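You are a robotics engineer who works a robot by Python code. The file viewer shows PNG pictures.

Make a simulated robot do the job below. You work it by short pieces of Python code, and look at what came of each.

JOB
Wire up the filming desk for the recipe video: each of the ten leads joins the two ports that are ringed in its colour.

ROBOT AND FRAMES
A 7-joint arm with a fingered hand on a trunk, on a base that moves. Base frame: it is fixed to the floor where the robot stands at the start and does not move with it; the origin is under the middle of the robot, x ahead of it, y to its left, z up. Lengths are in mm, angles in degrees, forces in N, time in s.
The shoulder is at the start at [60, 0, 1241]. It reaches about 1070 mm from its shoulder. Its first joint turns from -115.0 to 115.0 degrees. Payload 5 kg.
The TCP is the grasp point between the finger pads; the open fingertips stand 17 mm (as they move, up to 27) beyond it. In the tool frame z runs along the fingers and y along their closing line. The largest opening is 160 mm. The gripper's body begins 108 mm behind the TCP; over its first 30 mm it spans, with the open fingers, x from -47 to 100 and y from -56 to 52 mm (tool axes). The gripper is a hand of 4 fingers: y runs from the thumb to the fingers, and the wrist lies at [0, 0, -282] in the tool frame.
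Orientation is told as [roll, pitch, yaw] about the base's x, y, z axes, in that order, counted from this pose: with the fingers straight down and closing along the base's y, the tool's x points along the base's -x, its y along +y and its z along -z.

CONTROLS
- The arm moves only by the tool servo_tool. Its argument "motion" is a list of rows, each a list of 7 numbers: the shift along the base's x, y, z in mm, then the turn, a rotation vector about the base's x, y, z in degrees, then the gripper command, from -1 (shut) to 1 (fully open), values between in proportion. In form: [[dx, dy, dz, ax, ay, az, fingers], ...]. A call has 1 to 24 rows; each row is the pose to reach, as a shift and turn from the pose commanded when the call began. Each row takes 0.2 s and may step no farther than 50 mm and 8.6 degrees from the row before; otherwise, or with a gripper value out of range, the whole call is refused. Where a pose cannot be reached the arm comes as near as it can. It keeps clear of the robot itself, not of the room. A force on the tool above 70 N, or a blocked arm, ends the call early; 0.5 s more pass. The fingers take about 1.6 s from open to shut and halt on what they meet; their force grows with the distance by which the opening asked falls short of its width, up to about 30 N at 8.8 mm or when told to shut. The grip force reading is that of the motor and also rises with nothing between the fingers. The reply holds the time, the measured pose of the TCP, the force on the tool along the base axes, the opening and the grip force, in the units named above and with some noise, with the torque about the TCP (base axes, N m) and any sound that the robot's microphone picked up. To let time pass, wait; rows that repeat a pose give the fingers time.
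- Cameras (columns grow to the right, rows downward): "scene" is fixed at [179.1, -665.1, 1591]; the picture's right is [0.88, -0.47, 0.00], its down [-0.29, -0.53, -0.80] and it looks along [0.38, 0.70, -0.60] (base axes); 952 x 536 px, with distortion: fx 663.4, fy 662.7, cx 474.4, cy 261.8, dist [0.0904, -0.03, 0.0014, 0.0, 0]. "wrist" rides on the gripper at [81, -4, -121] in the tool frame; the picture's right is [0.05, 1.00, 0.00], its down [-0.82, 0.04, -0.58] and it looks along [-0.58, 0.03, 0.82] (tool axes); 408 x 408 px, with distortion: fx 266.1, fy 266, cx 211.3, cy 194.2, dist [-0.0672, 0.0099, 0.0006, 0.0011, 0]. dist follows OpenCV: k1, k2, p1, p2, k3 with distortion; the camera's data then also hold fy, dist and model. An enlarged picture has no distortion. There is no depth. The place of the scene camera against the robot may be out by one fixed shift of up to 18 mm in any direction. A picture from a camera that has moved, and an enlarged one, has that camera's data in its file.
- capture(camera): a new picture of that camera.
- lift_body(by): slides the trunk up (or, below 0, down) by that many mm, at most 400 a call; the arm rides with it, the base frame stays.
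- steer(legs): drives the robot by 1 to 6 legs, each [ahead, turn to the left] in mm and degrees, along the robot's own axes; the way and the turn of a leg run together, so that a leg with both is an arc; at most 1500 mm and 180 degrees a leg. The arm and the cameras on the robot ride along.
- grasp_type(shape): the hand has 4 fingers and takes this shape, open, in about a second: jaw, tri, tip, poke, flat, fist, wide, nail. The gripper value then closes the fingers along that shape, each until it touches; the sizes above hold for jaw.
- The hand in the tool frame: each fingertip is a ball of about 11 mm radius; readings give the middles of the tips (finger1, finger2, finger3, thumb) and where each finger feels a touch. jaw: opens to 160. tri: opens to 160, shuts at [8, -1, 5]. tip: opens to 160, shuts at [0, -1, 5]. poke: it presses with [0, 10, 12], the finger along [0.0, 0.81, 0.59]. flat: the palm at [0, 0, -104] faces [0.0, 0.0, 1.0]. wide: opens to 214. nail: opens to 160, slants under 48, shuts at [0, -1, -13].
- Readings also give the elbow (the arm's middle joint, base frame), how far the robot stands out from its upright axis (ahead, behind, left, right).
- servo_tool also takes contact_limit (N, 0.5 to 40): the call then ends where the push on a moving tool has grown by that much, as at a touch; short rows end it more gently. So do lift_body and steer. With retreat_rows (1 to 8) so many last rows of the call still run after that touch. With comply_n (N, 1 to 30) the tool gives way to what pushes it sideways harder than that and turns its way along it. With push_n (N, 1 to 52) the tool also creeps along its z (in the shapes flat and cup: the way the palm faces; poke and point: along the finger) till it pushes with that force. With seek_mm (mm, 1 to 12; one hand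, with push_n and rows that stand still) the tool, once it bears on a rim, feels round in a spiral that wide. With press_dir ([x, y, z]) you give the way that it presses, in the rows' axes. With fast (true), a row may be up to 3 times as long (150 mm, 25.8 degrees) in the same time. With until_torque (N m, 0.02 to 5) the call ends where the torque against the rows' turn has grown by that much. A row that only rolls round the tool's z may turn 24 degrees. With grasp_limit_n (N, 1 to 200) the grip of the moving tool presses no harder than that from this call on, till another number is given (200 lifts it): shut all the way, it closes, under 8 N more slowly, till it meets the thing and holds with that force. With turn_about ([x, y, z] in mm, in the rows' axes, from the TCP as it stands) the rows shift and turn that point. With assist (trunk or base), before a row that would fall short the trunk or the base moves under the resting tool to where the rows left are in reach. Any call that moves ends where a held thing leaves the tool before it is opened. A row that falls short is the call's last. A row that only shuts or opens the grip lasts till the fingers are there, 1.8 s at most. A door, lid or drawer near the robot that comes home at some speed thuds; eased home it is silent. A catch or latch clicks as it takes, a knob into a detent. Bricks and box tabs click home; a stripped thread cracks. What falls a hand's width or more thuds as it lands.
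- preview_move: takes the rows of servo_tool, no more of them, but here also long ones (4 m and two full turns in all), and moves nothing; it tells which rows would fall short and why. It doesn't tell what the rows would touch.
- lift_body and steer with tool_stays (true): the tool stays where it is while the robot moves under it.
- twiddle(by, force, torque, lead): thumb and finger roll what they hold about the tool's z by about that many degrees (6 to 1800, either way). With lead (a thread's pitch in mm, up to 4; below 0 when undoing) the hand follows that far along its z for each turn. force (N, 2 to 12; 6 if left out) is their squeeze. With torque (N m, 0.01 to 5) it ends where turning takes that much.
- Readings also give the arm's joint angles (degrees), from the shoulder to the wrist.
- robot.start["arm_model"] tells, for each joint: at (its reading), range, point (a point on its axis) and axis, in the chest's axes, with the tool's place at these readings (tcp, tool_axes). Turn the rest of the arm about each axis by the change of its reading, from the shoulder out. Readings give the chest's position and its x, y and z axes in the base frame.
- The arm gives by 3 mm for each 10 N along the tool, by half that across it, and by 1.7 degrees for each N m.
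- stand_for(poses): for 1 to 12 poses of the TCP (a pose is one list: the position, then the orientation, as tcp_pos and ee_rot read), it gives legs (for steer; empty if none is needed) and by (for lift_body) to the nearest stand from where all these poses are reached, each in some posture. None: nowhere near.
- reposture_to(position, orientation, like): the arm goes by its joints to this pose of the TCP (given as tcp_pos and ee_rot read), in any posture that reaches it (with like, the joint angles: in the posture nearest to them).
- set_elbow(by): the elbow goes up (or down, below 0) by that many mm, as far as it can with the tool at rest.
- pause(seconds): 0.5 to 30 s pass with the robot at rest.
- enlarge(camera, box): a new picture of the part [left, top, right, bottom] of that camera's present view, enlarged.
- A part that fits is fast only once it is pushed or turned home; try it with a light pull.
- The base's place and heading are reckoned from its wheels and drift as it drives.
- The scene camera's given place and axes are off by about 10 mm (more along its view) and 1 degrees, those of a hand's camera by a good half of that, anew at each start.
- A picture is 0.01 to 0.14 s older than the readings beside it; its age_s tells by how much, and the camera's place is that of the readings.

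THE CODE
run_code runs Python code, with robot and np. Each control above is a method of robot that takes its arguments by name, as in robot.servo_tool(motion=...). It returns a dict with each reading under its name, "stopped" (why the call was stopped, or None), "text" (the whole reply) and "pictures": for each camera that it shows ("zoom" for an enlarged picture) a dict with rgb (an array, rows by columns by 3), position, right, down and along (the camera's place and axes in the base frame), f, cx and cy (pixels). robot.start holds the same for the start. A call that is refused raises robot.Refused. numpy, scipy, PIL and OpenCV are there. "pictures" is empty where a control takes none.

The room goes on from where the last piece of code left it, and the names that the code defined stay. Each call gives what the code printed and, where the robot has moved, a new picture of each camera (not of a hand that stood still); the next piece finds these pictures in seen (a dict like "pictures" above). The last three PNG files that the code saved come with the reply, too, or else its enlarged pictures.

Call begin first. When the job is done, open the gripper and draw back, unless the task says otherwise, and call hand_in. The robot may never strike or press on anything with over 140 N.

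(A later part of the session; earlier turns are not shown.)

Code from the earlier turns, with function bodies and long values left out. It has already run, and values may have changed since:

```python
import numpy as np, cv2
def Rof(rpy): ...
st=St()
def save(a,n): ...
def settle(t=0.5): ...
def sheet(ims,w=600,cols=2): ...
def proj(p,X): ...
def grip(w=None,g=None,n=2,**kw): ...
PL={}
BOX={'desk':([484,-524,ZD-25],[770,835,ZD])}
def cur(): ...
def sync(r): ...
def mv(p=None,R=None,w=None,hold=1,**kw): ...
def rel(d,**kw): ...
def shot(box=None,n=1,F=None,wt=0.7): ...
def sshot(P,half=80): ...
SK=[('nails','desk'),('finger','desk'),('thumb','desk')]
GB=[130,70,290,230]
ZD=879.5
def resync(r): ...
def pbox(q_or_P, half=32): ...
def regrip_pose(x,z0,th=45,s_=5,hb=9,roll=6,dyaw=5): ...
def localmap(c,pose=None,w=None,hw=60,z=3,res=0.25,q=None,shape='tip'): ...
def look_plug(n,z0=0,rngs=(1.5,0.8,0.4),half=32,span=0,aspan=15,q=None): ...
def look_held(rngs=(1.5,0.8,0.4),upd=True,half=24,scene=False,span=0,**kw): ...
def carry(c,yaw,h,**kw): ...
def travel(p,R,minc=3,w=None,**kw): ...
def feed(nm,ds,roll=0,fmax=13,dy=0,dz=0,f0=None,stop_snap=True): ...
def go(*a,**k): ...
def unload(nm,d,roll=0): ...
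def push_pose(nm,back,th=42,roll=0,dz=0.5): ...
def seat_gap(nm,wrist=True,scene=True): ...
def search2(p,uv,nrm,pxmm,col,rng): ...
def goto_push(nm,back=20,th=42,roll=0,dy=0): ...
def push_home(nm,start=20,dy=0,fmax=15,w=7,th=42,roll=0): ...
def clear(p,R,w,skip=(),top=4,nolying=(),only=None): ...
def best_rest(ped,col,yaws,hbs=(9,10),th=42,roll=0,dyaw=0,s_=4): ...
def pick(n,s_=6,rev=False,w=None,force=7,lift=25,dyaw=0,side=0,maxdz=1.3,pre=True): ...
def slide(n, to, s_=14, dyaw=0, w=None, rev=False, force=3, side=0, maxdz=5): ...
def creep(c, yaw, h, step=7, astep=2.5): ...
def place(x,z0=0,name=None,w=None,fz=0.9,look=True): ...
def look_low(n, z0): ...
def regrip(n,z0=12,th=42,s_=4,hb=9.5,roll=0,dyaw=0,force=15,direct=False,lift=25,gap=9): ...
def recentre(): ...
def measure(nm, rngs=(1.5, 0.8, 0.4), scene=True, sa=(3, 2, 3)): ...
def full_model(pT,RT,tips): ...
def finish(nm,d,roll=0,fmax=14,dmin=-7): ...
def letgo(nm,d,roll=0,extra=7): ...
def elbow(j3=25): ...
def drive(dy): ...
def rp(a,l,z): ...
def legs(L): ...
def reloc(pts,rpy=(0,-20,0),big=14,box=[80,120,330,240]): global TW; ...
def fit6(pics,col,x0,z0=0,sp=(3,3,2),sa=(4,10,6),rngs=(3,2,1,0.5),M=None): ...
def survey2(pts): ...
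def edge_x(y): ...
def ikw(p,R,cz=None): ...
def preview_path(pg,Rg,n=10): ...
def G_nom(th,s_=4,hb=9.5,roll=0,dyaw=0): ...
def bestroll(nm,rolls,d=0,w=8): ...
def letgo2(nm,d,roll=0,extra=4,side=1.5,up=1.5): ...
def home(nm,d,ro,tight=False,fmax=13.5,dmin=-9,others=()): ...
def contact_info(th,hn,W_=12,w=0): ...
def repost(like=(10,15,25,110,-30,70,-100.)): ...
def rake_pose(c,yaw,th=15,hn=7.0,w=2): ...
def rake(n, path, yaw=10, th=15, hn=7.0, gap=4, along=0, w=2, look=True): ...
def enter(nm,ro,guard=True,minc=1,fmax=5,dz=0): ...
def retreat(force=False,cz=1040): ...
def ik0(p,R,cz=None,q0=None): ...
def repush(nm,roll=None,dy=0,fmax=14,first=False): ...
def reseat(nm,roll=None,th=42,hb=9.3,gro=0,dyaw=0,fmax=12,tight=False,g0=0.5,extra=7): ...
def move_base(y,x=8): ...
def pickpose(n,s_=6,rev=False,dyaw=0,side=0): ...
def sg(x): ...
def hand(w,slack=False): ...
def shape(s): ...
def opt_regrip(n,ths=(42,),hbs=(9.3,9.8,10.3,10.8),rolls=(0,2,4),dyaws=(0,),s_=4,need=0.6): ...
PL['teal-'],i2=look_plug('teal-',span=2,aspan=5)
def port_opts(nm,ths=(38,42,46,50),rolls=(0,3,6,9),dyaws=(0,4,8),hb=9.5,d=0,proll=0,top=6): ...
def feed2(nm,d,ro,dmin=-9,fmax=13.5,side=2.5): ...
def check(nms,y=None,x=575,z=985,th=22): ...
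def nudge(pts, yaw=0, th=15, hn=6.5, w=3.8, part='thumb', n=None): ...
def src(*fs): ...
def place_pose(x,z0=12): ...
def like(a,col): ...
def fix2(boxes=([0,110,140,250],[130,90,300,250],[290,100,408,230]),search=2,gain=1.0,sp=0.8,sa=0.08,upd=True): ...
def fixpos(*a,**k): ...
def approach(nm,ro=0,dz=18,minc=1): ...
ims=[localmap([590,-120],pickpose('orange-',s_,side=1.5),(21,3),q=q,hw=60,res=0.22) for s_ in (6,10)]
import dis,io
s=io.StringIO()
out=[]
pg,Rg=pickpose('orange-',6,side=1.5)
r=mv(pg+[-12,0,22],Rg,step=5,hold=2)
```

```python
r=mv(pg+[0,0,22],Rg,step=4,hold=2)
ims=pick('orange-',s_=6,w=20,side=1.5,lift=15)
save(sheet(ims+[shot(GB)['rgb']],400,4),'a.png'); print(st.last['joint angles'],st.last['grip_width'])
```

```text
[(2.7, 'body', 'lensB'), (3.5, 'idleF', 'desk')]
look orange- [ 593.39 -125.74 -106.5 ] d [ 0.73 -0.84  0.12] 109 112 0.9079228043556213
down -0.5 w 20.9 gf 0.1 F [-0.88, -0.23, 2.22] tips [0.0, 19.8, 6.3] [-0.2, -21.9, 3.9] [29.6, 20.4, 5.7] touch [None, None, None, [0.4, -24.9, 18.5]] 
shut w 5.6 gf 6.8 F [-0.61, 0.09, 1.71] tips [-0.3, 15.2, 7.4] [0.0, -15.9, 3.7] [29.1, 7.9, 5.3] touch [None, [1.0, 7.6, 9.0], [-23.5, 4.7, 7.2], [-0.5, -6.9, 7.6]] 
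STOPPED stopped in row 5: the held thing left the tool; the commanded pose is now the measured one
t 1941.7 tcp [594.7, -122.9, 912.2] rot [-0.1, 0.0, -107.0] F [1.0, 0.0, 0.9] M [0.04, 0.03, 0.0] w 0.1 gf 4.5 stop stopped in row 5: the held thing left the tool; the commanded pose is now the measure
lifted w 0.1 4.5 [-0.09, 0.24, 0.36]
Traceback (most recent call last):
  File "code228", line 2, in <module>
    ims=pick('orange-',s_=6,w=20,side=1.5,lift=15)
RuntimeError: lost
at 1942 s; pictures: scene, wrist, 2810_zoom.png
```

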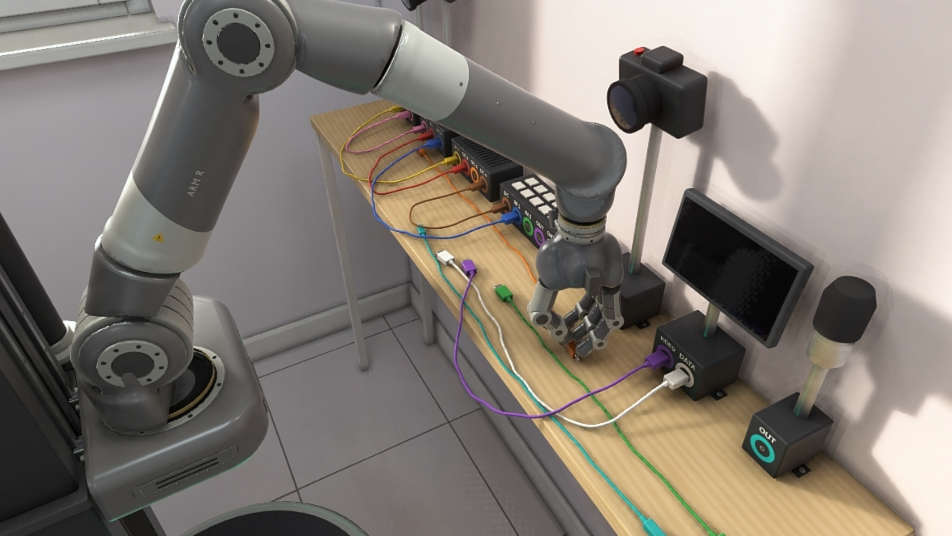

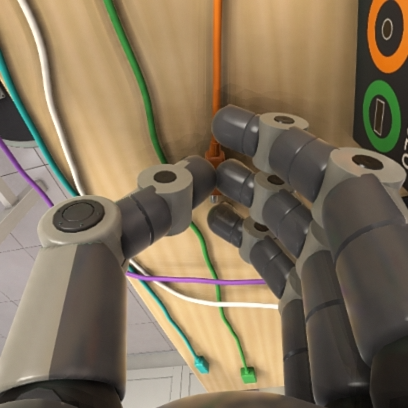

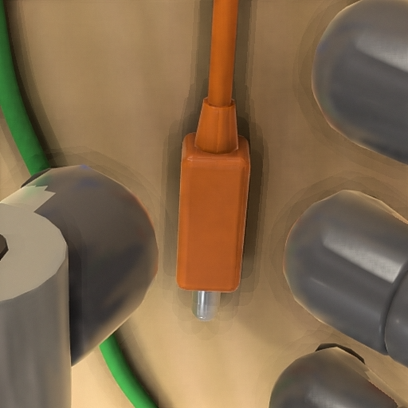

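```python
r=grip(24); st.w=24; st.slack=False; settle(0.5)
r=mv(pg+[-2,-2,22],Rg,step=4,hold=2)
PL['orange-'],info=look_plug('orange-',span=8,aspan=25)
q=shot(pbox([590,-120,ZD],60),n=1)
ims=[info['im']]+[localmap([590,-120],pickpose('orange-',s_,side=1.5),(20,3),q=q,hw=50,res=0.25) for s_ in (11,14)]
save(sheet(ims,400,3),'a.png')
```

```text
look orange- [ 594.54 -126.5  -104.12] d [ 1.15 -0.76  2.38] 110 113 0.8647544980049133
at 1945 s; pictures: scene, wrist, a.png
```

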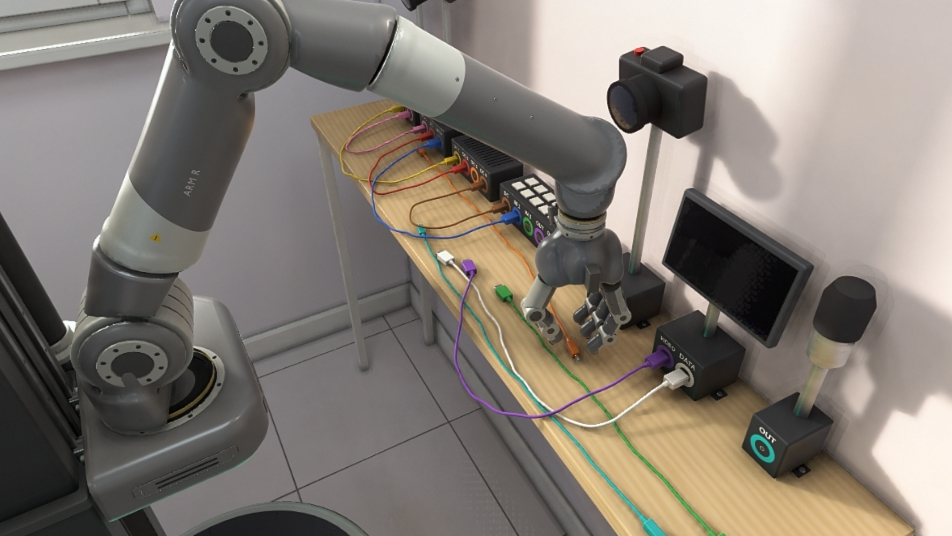

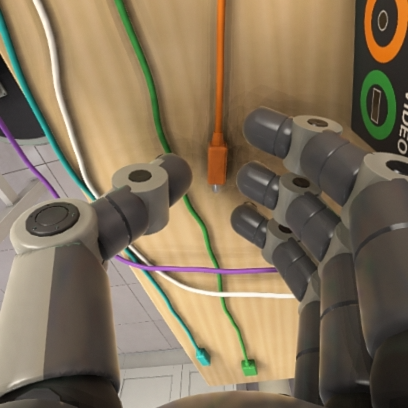

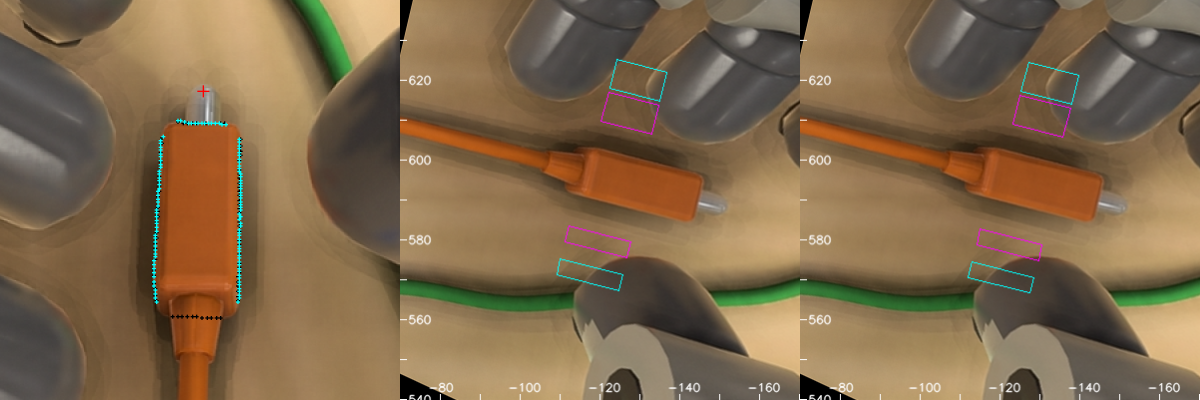

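```python
ims=pick('orange-',s_=12.5,w=20,side=1.5,lift=12)
save(sheet(ims+[shot(GB)['rgb']],400,4),'a.png'); print(st.last['joint angles'],st.last['grip_width'],st.last.get('touch'))
```

```text
[(2.9, 'body', 'lensB'), (3.5, 'idleF', 'desk')]
Traceback (most recent call last):
  File "code230", line 1, in <module>
    ims=pick('orange-',s_=12.5,w=20,side=1.5,lift=12)
  File "code52", line 8, in travel
    if c[0]<min(minc,c0-0.5): raise RuntimeError('path %s at %.2f'%(c,t))
                              ^^^^^^^^^^^^^^^^^^^^^^^^^^^^^^^^^^^^^^^^^^^
RuntimeError: path (2.3, 'body', 'lensB') at 1.00
at 1945 s; pictures: none, as the robot has not moved
```

```python
z=sshot(np.array([650,-100,1200.]),110); im=z['rgb'].copy(); p,R=cur(); wc=p+R@[0,0,-282]; print(wc,im.shape)
uv=proj(z,wc); dist=np.linalg.norm(wc-z['position'])
cv2.circle(im,(int(uv[0]),int(uv[1])),int(66*z['f']/dist),(255,0,0),1)
for r_,c_ in ((40,(0,255,0)),(33,(0,255,255))):
    P=np.array([[667,-80.5+r_*np.cos(t),1234+r_*np.sin(t)] for t in np.linspace(0,6.28,40)]); cv2.polylines(im,[proj(z,P).astype(np.int32)],True,c_,1)
save(im,'a.png')
```

```text
[ 594.49 -120.05 1202.5 ] (537, 952, 3)
at 1945 s; pictures: a.png
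```

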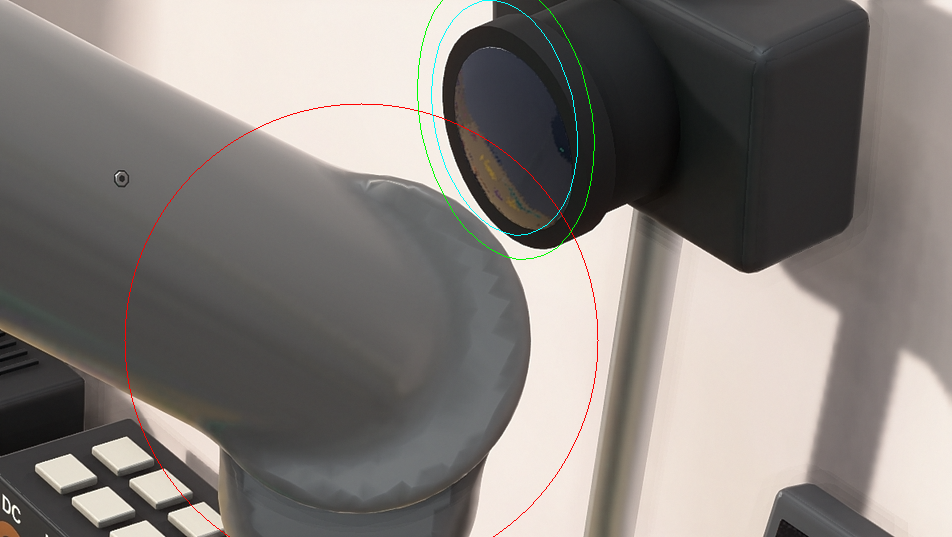

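```python
BOX['lensB']=([675,-115,1194],[760,-46,1265])
ims=pick('orange-',s_=12.5,w=20,side=1.5,lift=12)
save(sheet(ims+[shot(GB)['rgb']],400,4),'a.png'); print(st.last['joint angles'],st.last['grip_width'],st.last.get('touch'))
```

```text
[(3.5, 'idleF', 'desk'), (3.5, 'idleR', 'desk')]
look orange- [ 594.49 -125.82 -104.54] d [-0.06  0.68 -0.43] 112 112 0.8457976579666138
down -1.5 w 21.0 gf 0.0 F [-0.13, -0.1, 2.46] tips [0.3, 19.7, 5.0] [-0.2, -23.5, 4.9] [30.7, 19.9, 6.4] touch [None, [0.6, 19.6, 19.3], None, [-0.2, -25.6, 18.7]] 
shut w 1.9 gf 6.9 F [0.33, 0.14, 3.13] tips [-0.4, 14.0, 7.6] [-0.3, -16.7, 3.7] [30.4, 3.7, 5.5] touch [None, [-0.9, 5.2, 7.4], [-23.2, 2.8, 11.2], [1.0, -9.1, 9.5]] 
lifted w 0.0 7.1 [0.01, -0.29, -0.29]
held d [-4.21 -2.81  0.56] [ -5.14  -0.64 -13.37] 8 34 sd [0.3 0.9 3.  2.9 4.3]
[11.2, 25.4, -8.6, 98.0, -13.8, 66.7, -23.9] 0.0 None
at 1955 s; pictures: scene, wrist, a.png
```

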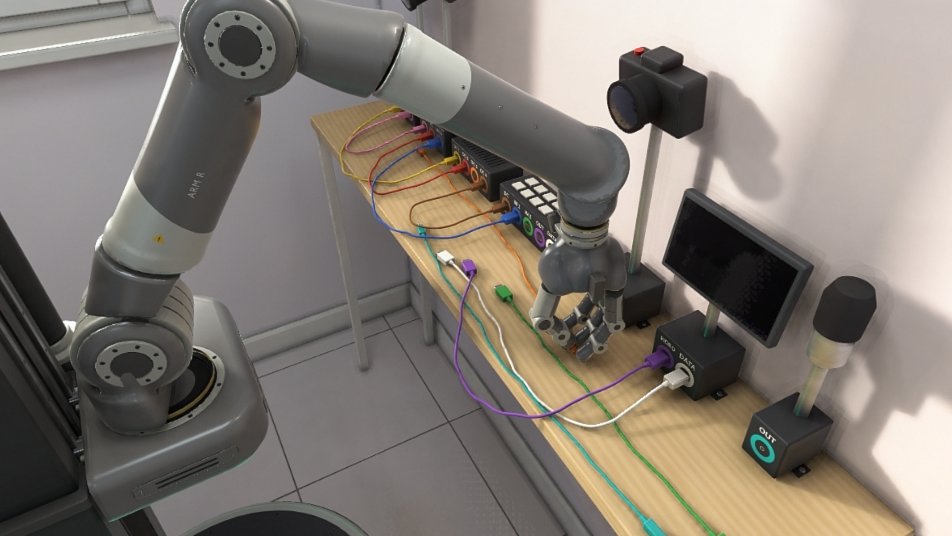

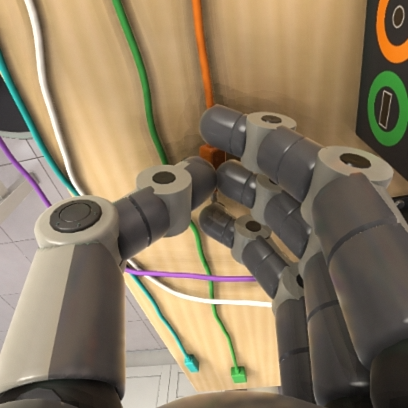

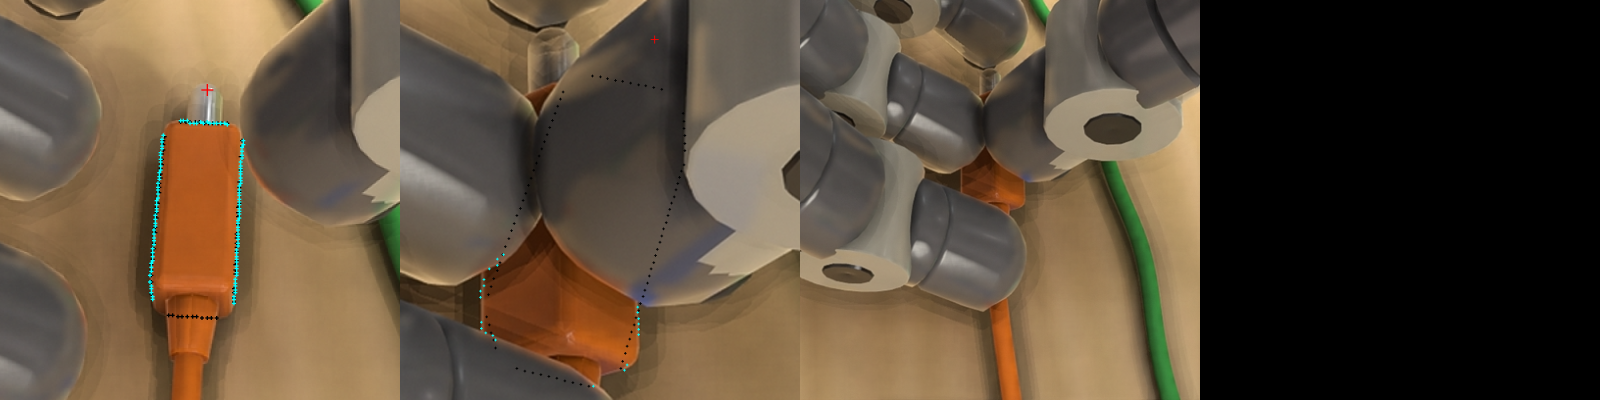

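```python
PL['orange-']=np.array([594.5,-126,-104.])
r=grip(24); st.w=24; st.slack=False; settle(0.5)
r=rel([-5,-3,25],step=6)
r=travel([505,-150,1030],Rof([0,0,-104]),guard=False); shape('tip'); r=grip(22); st.w=22; settle(0.8)
pg,Rg=pickpose('orange-',6,rev=True,side=-1)
print(clear(pg,Rg,20,SK,nolying=['orange-'],top=3))
r=mv([505,-150,1030],Rof([0,0,-194])); print(r['joint angles'])
r=mv([505,-150,1030],Rg); print(r['joint angles'],r['stopped'])
r=travel(pg+[-15,0,45],Rg,guard=False); print(r['joint angles'])
PL['orange-'],info=look_plug('orange-',span=8,aspan=25)
q=shot(pbox([590,-120,ZD],60),n=1)
save(sheet([info['im'],localmap([590,-120],pickpose('orange-',6,rev=True,side=-1),(20,3),q=q,hw=50,res=0.25)],400,3),'a.png')
```

```text
tip [[30.3, 123.7, -14.2], [0.2, 89.6, 5.8], [-29.5, 125.1, -14.8], [0.7, -92.2, 4.3]]
[(11.3, 'thumb', 'B'), (13.4, 'body', 'lensB'), (24.0, 'idleF', 'desk')]
[7.5, 8.6, -18.4, 103.2, -20.4, 81.7, 54.9]
[0.4, 8.8, -26.2, 103.4, -19.0, 81.4, 144.3] None
[-1.0, 22.3, -23.4, 99.0, -9.8, 71.5, 149.7]
look orange- [ 593.06 -127.05  -96.15] d [-1.44 -1.05  7.85] 104 104 0.9472610354423523
at 1972 s; pictures: scene, wrist, a.png
```

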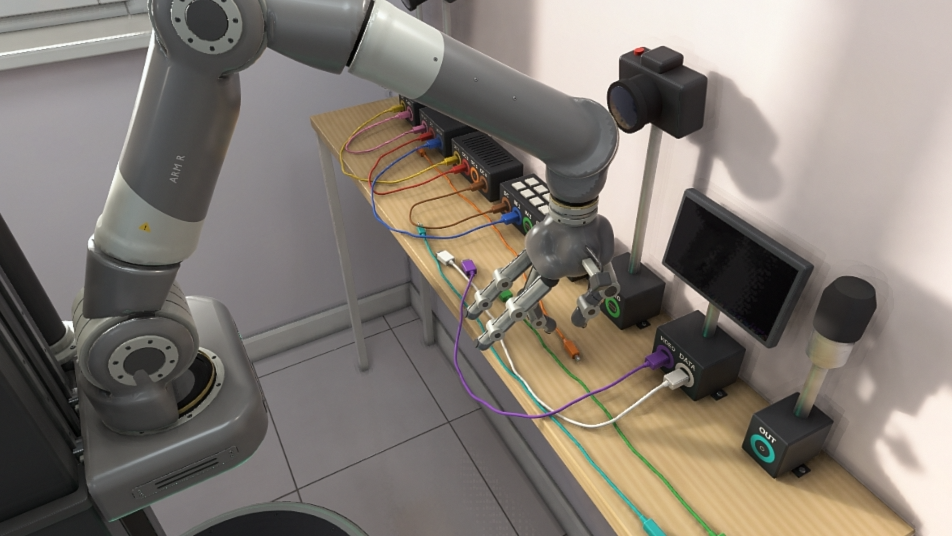

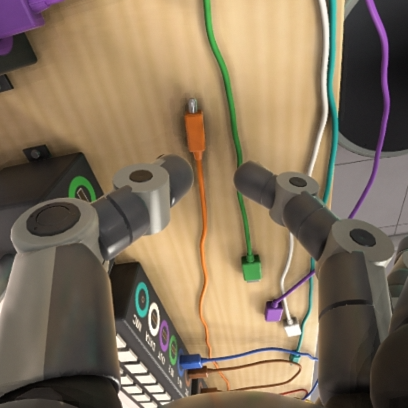

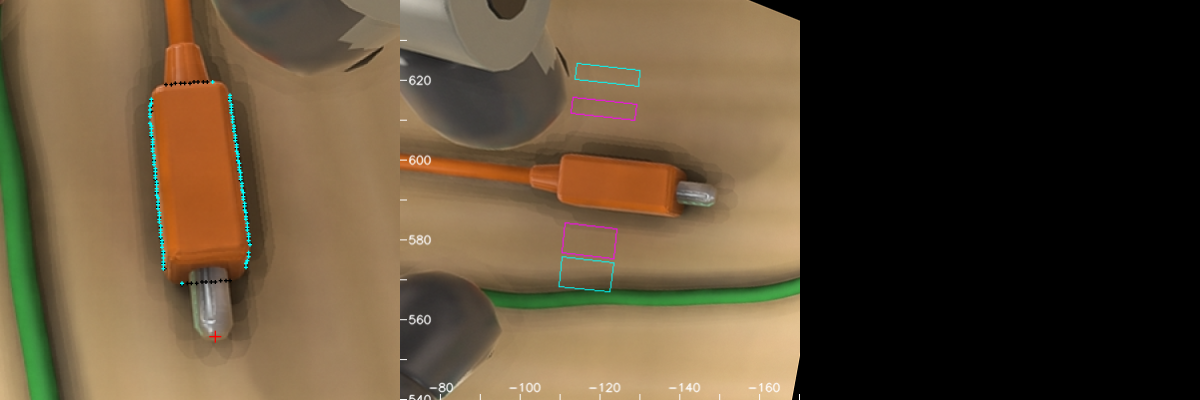

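```python
ims=pick('orange-',s_=8,rev=True,w=18,side=-1.2,lift=14)
save(sheet(ims+[shot(GB)['rgb']],400,4),'a.png'); print(st.last['joint angles'],st.last['grip_width'],st.last.get('touch'))
```

```text
[(11.4, 'thumb', 'B'), (16.1, 'body', 'lensB')]
look orange- [ 593.   -126.42  -96.2 ] d [-0.06  0.62 -0.05] 101 101 0.8850928544998169
down -0.4 w 19.0 gf 0.1 F [0.34, -0.15, 1.25] tips [-0.6, 18.8, 6.3] [0.2, -20.9, 3.8] [30.7, 124.8, -14.9] touch [None, None, None, [0.4, -23.7, 18.4]] 
shut w 9.0 gf 6.4 F [1.14, -0.04, 2.65] tips [0.1, 14.2, 6.4] [0.2, -15.7, 4.3] [31.0, 94.6, 4.8] touch [None, [0.7, 6.0, 6.3], None, [-0.3, -11.3, 10.2]] 
lifted w 8.9 6.4 [-0.03, -0.11, 0.34]
held d [ 1.9  -0.85  0.22] [-1.7  -0.41  0.24] 63 75 sd [0.2 0.9 1.  2.8 0.5]
[0.7, 25.8, -21.6, 98.7, -7.5, 67.5, 142.8] 8.9 [None, [0.0, 5.9, 7.0], None, [0.3, -6.1, 7.1]]
at 1982 s; pictures: scene, wrist, a.png
```

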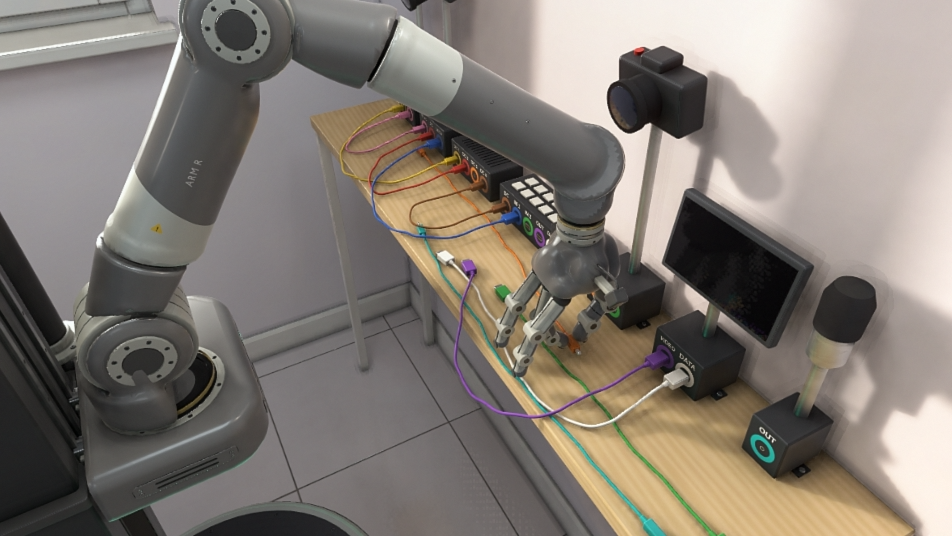

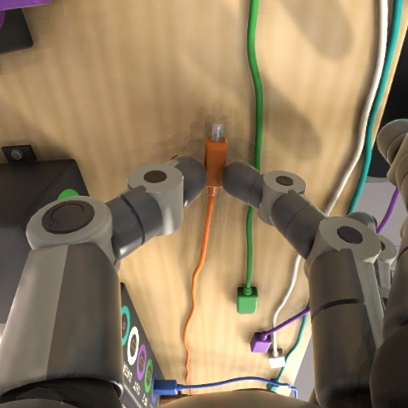

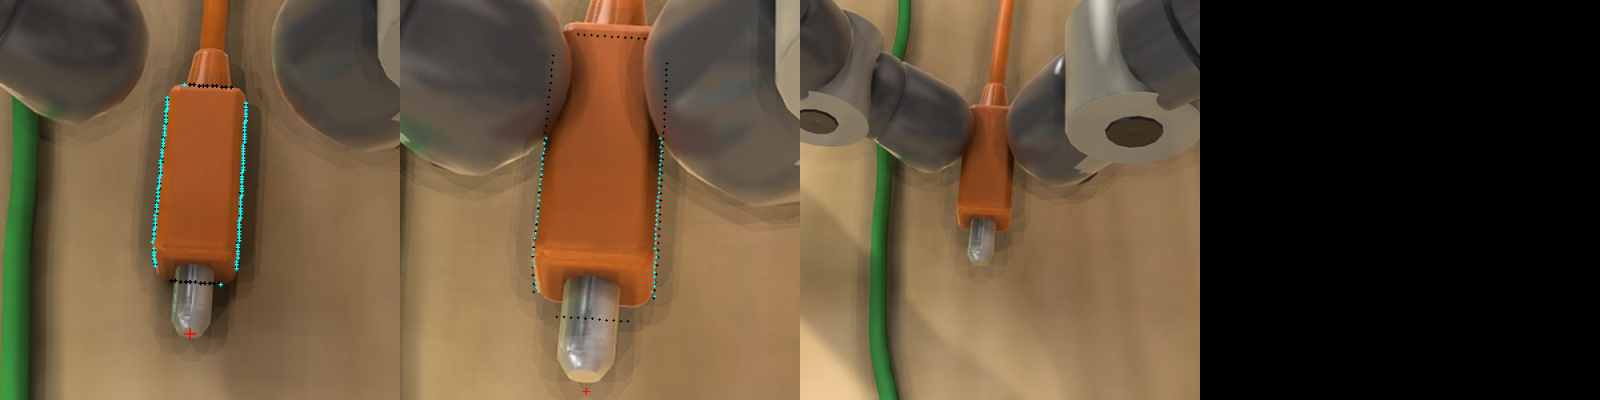

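```python
st.G=(st.G[0]-1.5*st.G[1][:,0],st.G[1])
r=creep([594,-145],-94,38); r=creep([597,-175],-92,50); r=creep([598,-230],-91,50)
ims=[sshot(np.array([630,400,ZD]),150)['rgb'],shot(GB)['rgb']]
save(sheet(ims,700,2),'a.png')
```

```text
creep [594, -145] w 8.8 7.2 [0.6, 0.8, 0.1]
creep [597, -175] w 8.8 7.6 [-0.6, 0.7, -0.7]
creep [598, -230] w 8.8 6.5 [-0.2, -0.3, -0.6]
at 1987 s; pictures: scene, wrist, a.png
```

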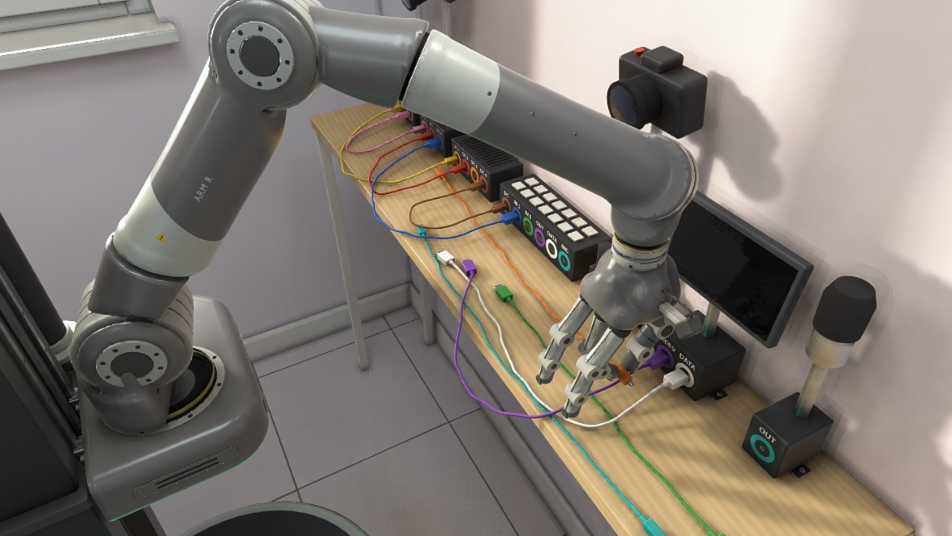

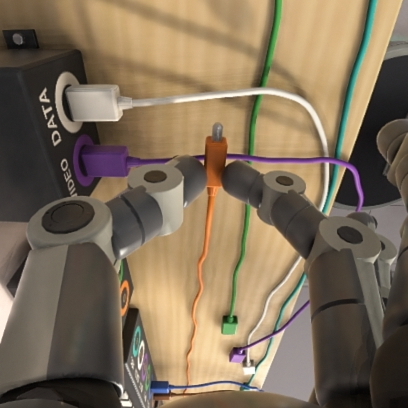

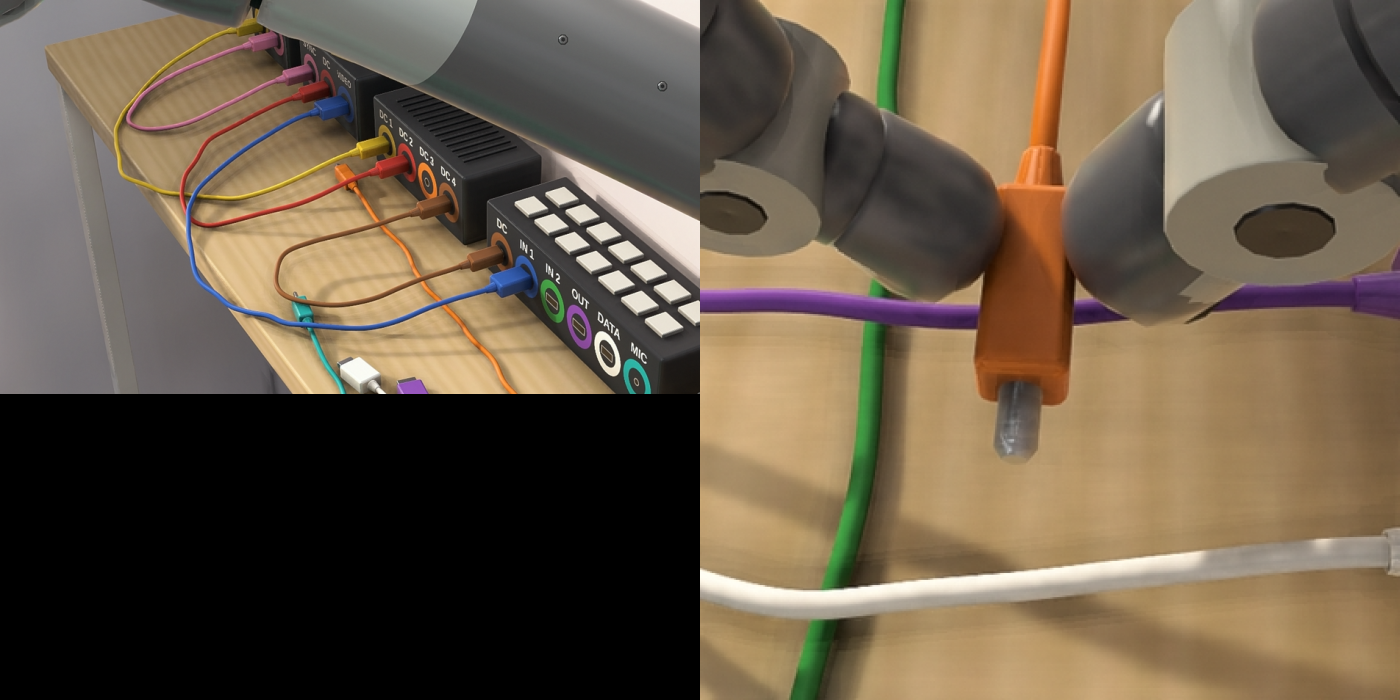

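```python
r=creep([600,-320],-90,50); r=creep([602,-400],-90,46)
ims=[sshot(np.array([630,250,ZD]),120)['rgb']]
r=creep([604,-470],-90,44); r=creep([604,-530],-90,44); print(r['joint angles'])
ims+=[sshot(np.array([630,170,ZD]),120)['rgb']]
save(sheet(ims,700,2),'a.png')
```

```text
creep [600, -320] w 8.8 7.0 [-0.2, 0.1, -0.8]
creep [602, -400] w 8.8 6.6 [0.2, -0.1, 0.6]
creep [604, -470] w 8.8 7.0 [0.1, 1.2, -1.0]
err [-0.65 11.14 -0.06] 0.3
t 1997.2 tcp [598.2, -517.7, 936.3] rot [-0.3, 0.2, 89.2] F [0.4, 0.5, 0.4] M [-0.02, 0.0, 0.02] w 8.8 gf 7.0 stop None
clock: 1997.2
tcp_pos: [598.2, -517.7, 936.3]
ee_rot: [-0.3, 0.2, 89.2]
wrist_force: [0.4, 0.5, 0.4]
moment: [-0.02, 0.0, 0.02]
grip_width: 8.8
finger_f
Traceback (most recent call last):
  File "code236", line 3, in <module>
    r=creep([604,-470],-90,44); r=creep([604,-530],-90,44); print(r['joint angles'])
                                  ~~~~~^^^^^^^^^^^^^^^^^^^
  File "code67", line 5, in creep
    r=travel(pt,Rt,step=step,astep=astep,minc=1.5); print('creep',c,'w',r['grip_width'],r['finger_force'],r['wrist_force']); return r
  File "code52", line 10, in travel
    return _travel(p,R,**kw)
  File "code34", line 10, in travel
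    if np.linalg.norm(np.array(r['tcp_pos'])-st.p)>8: raise RuntimeError('short '+str(j))
                                                      ^^^^^^^^^^^^^^^^^^^^^^^^^^^^^^^^^^^
RuntimeError: short [44.7, 71.7, -23.3, 10.6, -19.4, 121.6, 90.9]
at 1997 s; pictures: scene, wrist, 2880_zoom.png
```

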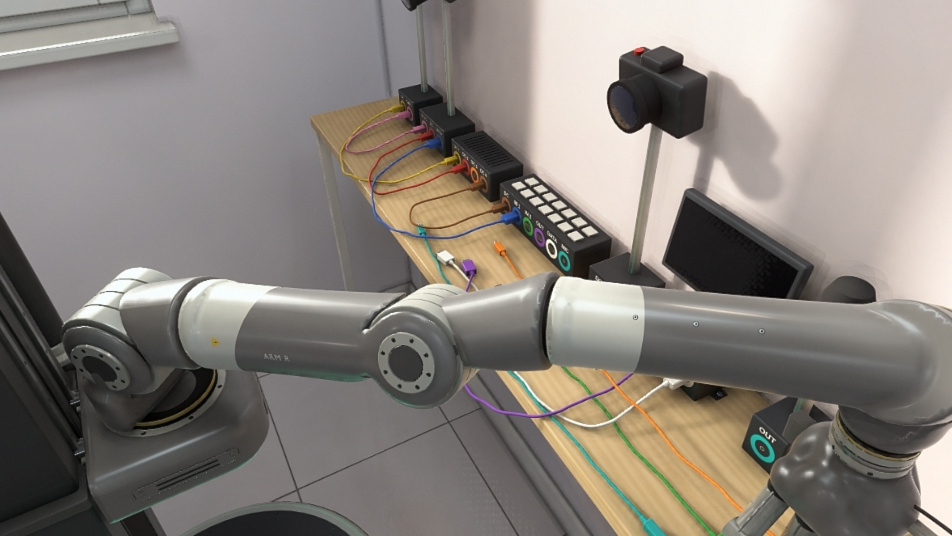

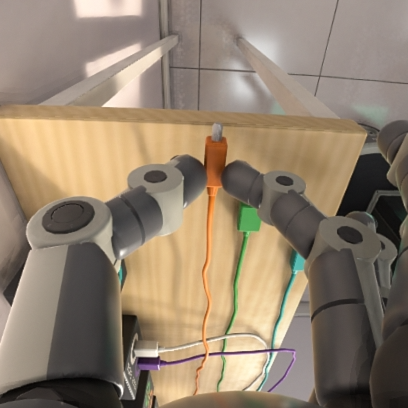

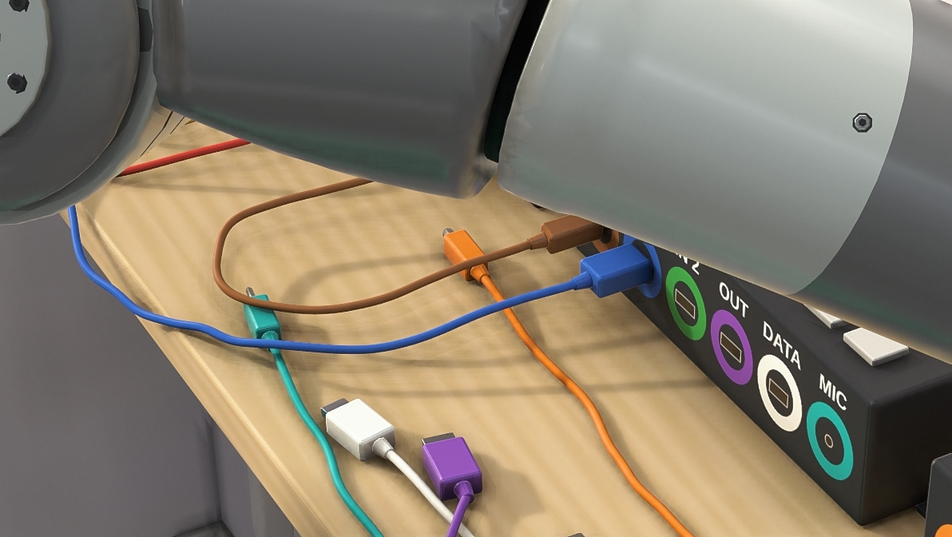

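```python
r=creep([590,-500],-90,44); print(r['joint angles'])
r=creep([560,-440],-92,42); r=creep([535,-385],-96,40); print(r['joint angles'])
settle(0.4)
PL['teal-'],info=look_plug('teal-',span=5,aspan=10); i2=look_held(span=2)
out=best_rest('teal-','orange',[-120,-110,-100,-90,-80,-70],hbs=(9.5,10.3),roll=0,dyaw=0)
for o_ in out[:10]: print(np.round(o_[0],1),o_[1:5],o_[5].round(1),o_[6])
save(sheet([info['im']]+i2['im']+[shot(GB)['rgb']],400,4),'a.png')
```

```text
err [ 0.22 11.34 -1.16] 0.38
t 1998.6 tcp [585.3, -487.4, 935.2] rot [-0.4, -0.2, 89.4] F [-0.6, -0.8, -0.4] M [-0.02, 0.01, 0.0] w 8.8 gf 6.9 stop None
clock: 1998.6
tcp_pos: [585.3, -487.4, 935.2]
ee_rot: [-0.4, -0.2, 89.4]
wrist_force: [-0.6, -0.8, -0.4]
moment: [-0.02, 0.01, 0.0]
grip_width: 8.8
Traceback (most recent call last):
  File "code237", line 1, in <module>
    r=creep([590,-500],-90,44); print(r['joint angles'])
  File "code67", line 5, in creep
    r=travel(pt,Rt,step=step,astep=astep,minc=1.5); print('creep',c,'w',r['grip_width'],r['finger_force'],r['wrist_force']); return r
  File "code52", line 10, in travel
    return _travel(p,R,**kw)
  File "code34", line 10, in travel
    if np.linalg.norm(np.array(r['tcp_pos'])-st.p)>8: raise RuntimeError('short '+str(j))
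                                                      ^^^^^^^^^^^^^^^^^^^^^^^^^^^^^^^^^^^
RuntimeError: short [38.2, 55.5, -20.9, 43.6, -13.1, 99.7, 98.3]
at 1999 s; pictures: scene, wrist
```

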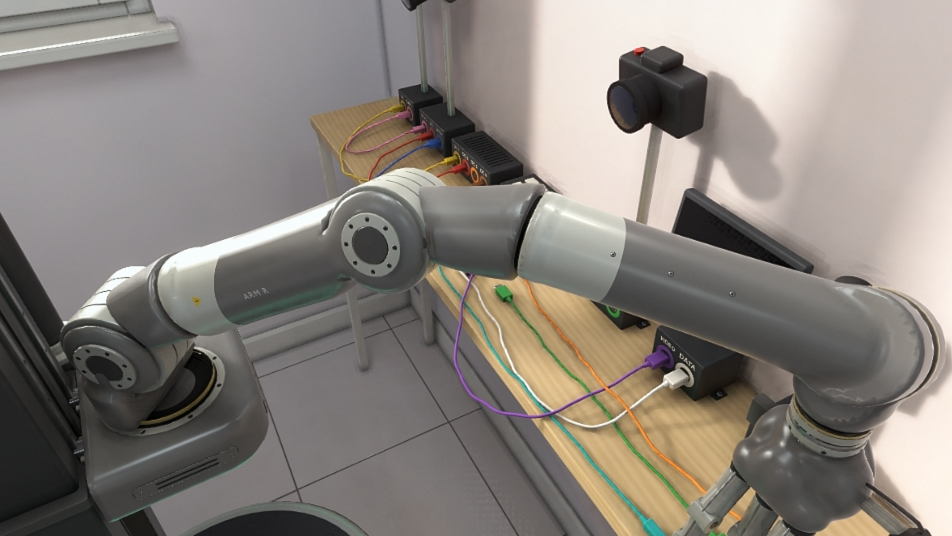

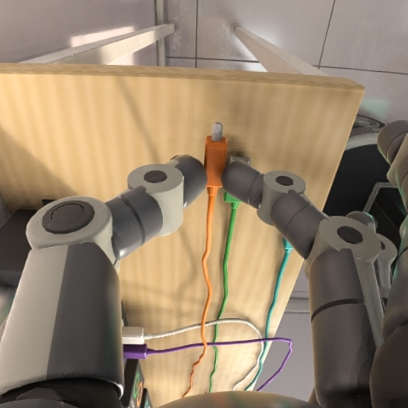

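```python
r=settle(0.5); resync(r); sync(settle(0.5)); sync(settle(0.5)); print(st.p,r['tcp_pos'])
r=creep([560,-440],-92,42); r=creep([535,-385],-96,40); print(r['joint angles'])
sync(settle(0.5))
PL['teal-'],info=look_plug('teal-',span=5,aspan=10); i2=look_held(span=2)
out=best_rest('teal-','orange',[-120,-110,-100,-90,-80,-70],hbs=(9.5,10.3),roll=0,dyaw=0)
for o_ in out[:10]: print(np.round(o_[0],1),o_[1:5],o_[5].round(1),o_[6])
save(sheet([info['im']]+i2['im']+[shot(GB)['rgb']],400,4),'a.png')
```

```text
[ 585.2  -487.34  935.4 ] [585.2, -487.4, 935.4]
creep [560, -440] w 8.8 7.1 [0.0, -0.2, 0.8]
creep [535, -385] w 8.8 7.0 [0.9, 0.0, 0.2]
[28.0, 35.4, -22.1, 80.3, -8.5, 79.1, 113.2]
look teal- [ 515.66 -402.09  -86.63] d [-0.39  1.04  0.49] 96 110 0.9611693620681763
held d [ 1.43  0.   -0.72] [ 0.62  1.38 -0.42] 50 59 sd [0.2 0.8 1.6 2.6 0.7]
4.4 (-70, 10.3, -3, np.float64(2.0)) [ 516.5 -398.6  -70. ] (4.4, 'finger', 'teal-')
4.3 (-80, 10.3, 0, np.float64(0.0)) [ 515.7 -402.1  -80. ] (4.3, 'finger', 'teal-')
4.3 (-80, 10.3, -3, np.float64(0.0)) [ 515.1 -399.1  -80. ] (4.3, 'finger', 'teal-')
4.2 (-80, 10.3, -1.5, np.float64(0.0)) [ 515.4 -400.6  -80. ] (4.2, 'finger', 'teal-')
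3.8 (-70, 9.5, -3, np.float64(2.0)) [ 516.5 -398.6  -70. ] (3.8, 'finger', 'teal-')
3.7 (-80, 9.5, 0, np.float64(0.0)) [ 515.7 -402.1  -80. ] (3.7, 'finger', 'teal-')
3.7 (-80, 9.5, -3, np.float64(0.0)) [ 515.1 -399.1  -80. ] (3.7, 'finger', 'teal-')
3.6 (-90, 10.3, 0, np.float64(0.0)) [ 515.7 -402.1  -90. ] (3.6, 'thumb', 'teal-')
3.6 (-90, 10.3, -3, np.float64(0.0)) [ 515.7 -399.1  -90. ] (3.6, 'thumb', 'teal-')
3.6 (-80, 9.5, -1.5, np.float64(0.0)) [ 515.4 -400.6  -80. ] (3.6, 'finger', 'teal-')
at 2005 s; pictures: scene, wrist, a.png
```

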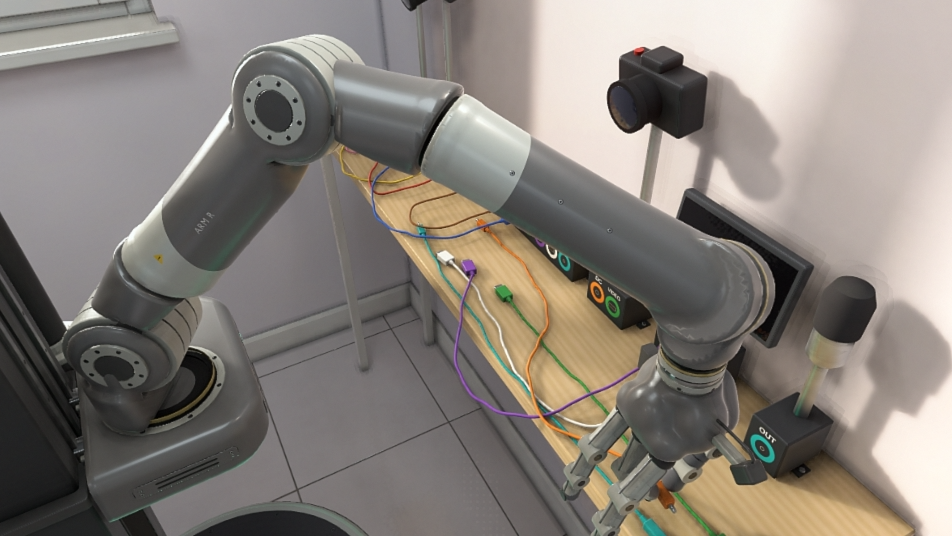

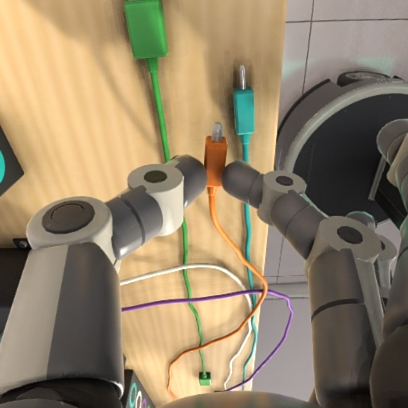

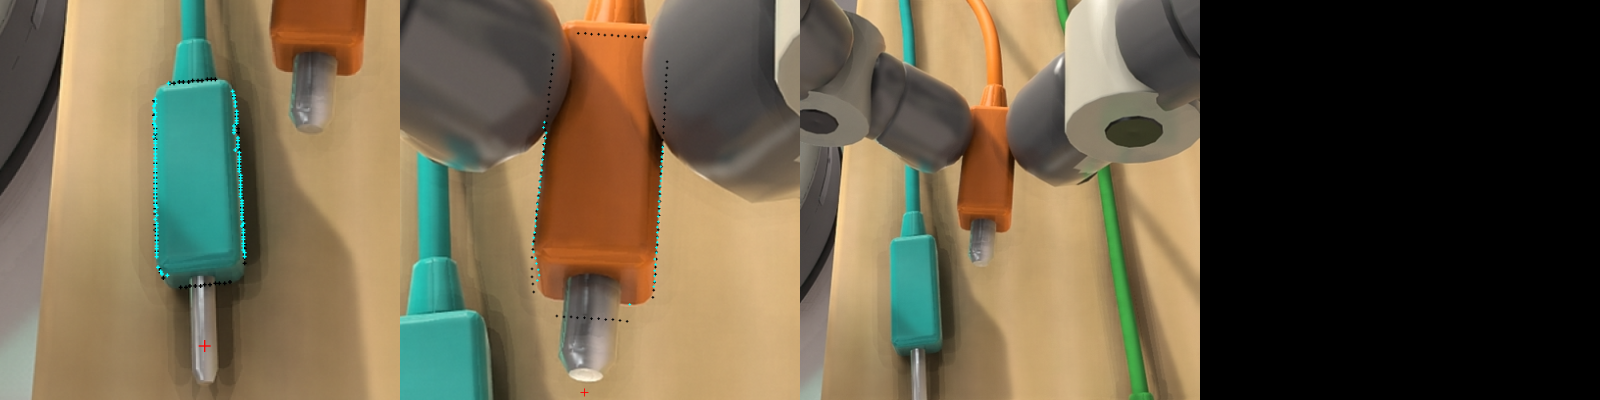

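```python
st.G=(st.G[0]-1.6*st.G[1][:,0],st.G[1])
x=np.array([515.8,-401.0,-78])
print(clear(*regrip_pose(x,12,42,4,9.6,0,0),21,top=3), ik0(*regrip_pose(x,12,42,4,9.6,0,0),1040))
r=creep(x[:2],x[2],32)
_lh=look_held
def look_held_keepx(**kw):
    G0=st.G; info=_lh(**kw); o,R=st.G; piv=np.array([-14,0,0.]); d=(o+R@piv)-(G0[0]+G0[1]@piv); st.G=(o-R[:,0]*(d@R[:,0]),R); return info
look_held=look_held_keepx
try: ims=place(x,12,name='orange-')
finally: look_held=_lh
save(sheet(ims+[shot(GB)['rgb'],sshot([516,-402,ZD+15],40)['rgb']],400,4),'a.png'); print(PL['orange-'])
```

```text
[(-4.5, 'idleRs', 'desk'), (5.3, 'nails', 'desk'), (7.9, 'finger', 'teal-')] ([-11, 31, -51, 117, 156, -14, 168], np.float64(0.01))
creep [ 515.8 -401. ] w 8.8 7.1 [-0.1, -0.1, -0.4]
held d [1.1  0.08 0.45] [ 0.75 -0.21  0.11] 60 64 sd [0.2 0.8 0.9 2.9 0.6]
set down at -0.8 [0.16, -0.09, 1.35]
look orange- [ 514.65 -401.7   -77.34] d [-1.15 -0.7   0.66] 98 99 0.9777339100837708
[ 514.65 -401.7   -77.34]
at 2016 s; pictures: scene, wrist, a.png
```

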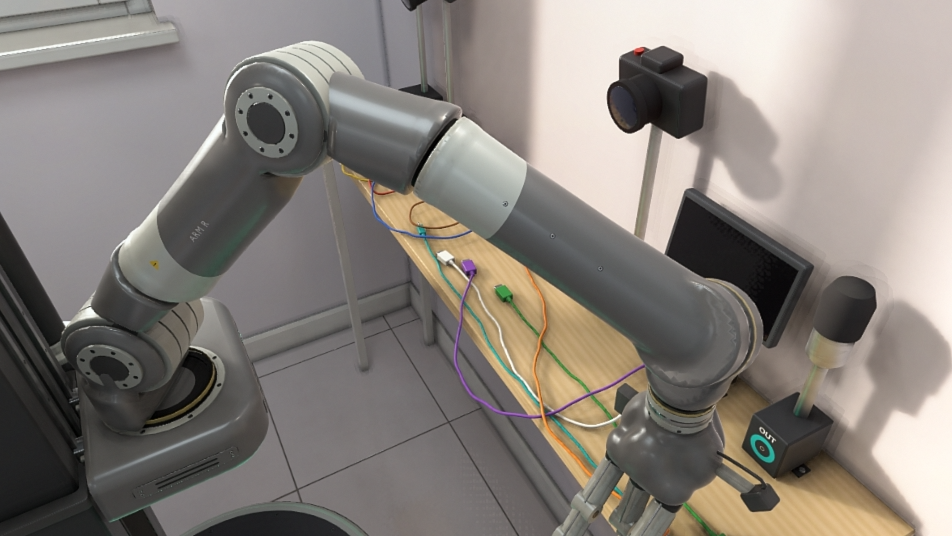

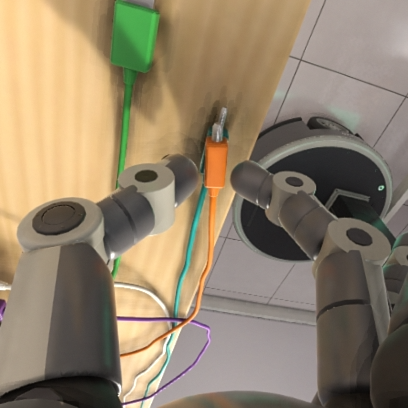

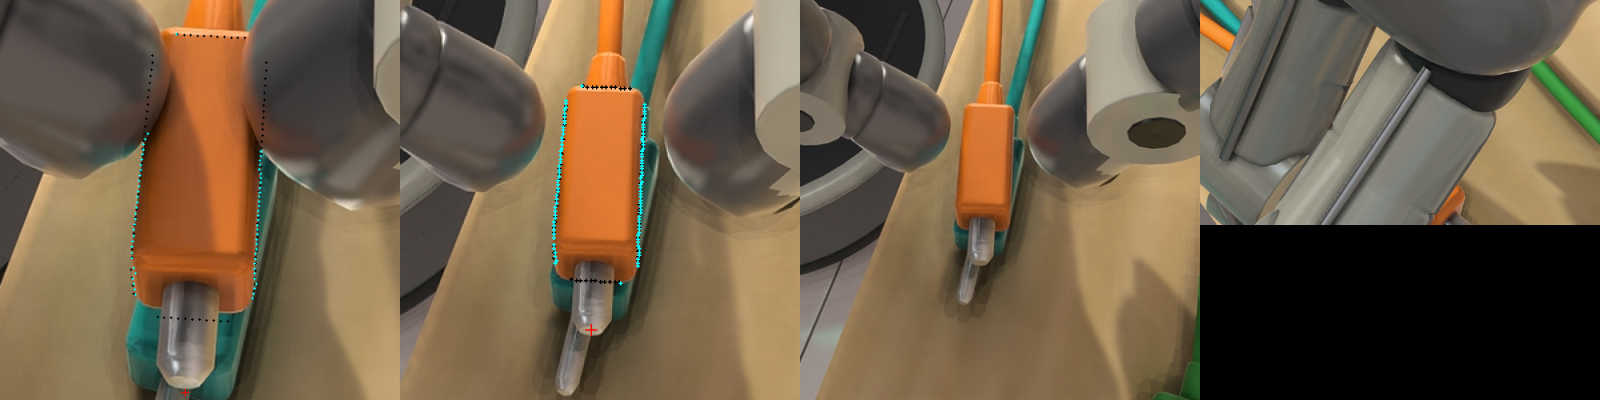

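```python
r=rel([0,0,45],step=8); p=cur()[0]; p=np.array([505,-385,990.])
r=mv(p,Rof([0,0,100]))
for yw in (180,-120,-78): 
    r=mv(p,Rof([0,0,yw])); print(r['joint angles'])
```

```text
[41.7, 28.7, -4.8, 80.2, -22.0, 84.3, 20.5]
[50.1, 28.8, 7.1, 80.0, -28.1, 84.6, -36.0]
[54.8, 29.1, 13.9, 80.2, -31.5, 84.8, -75.5]
at 2025 s; pictures: scene, wrist
```

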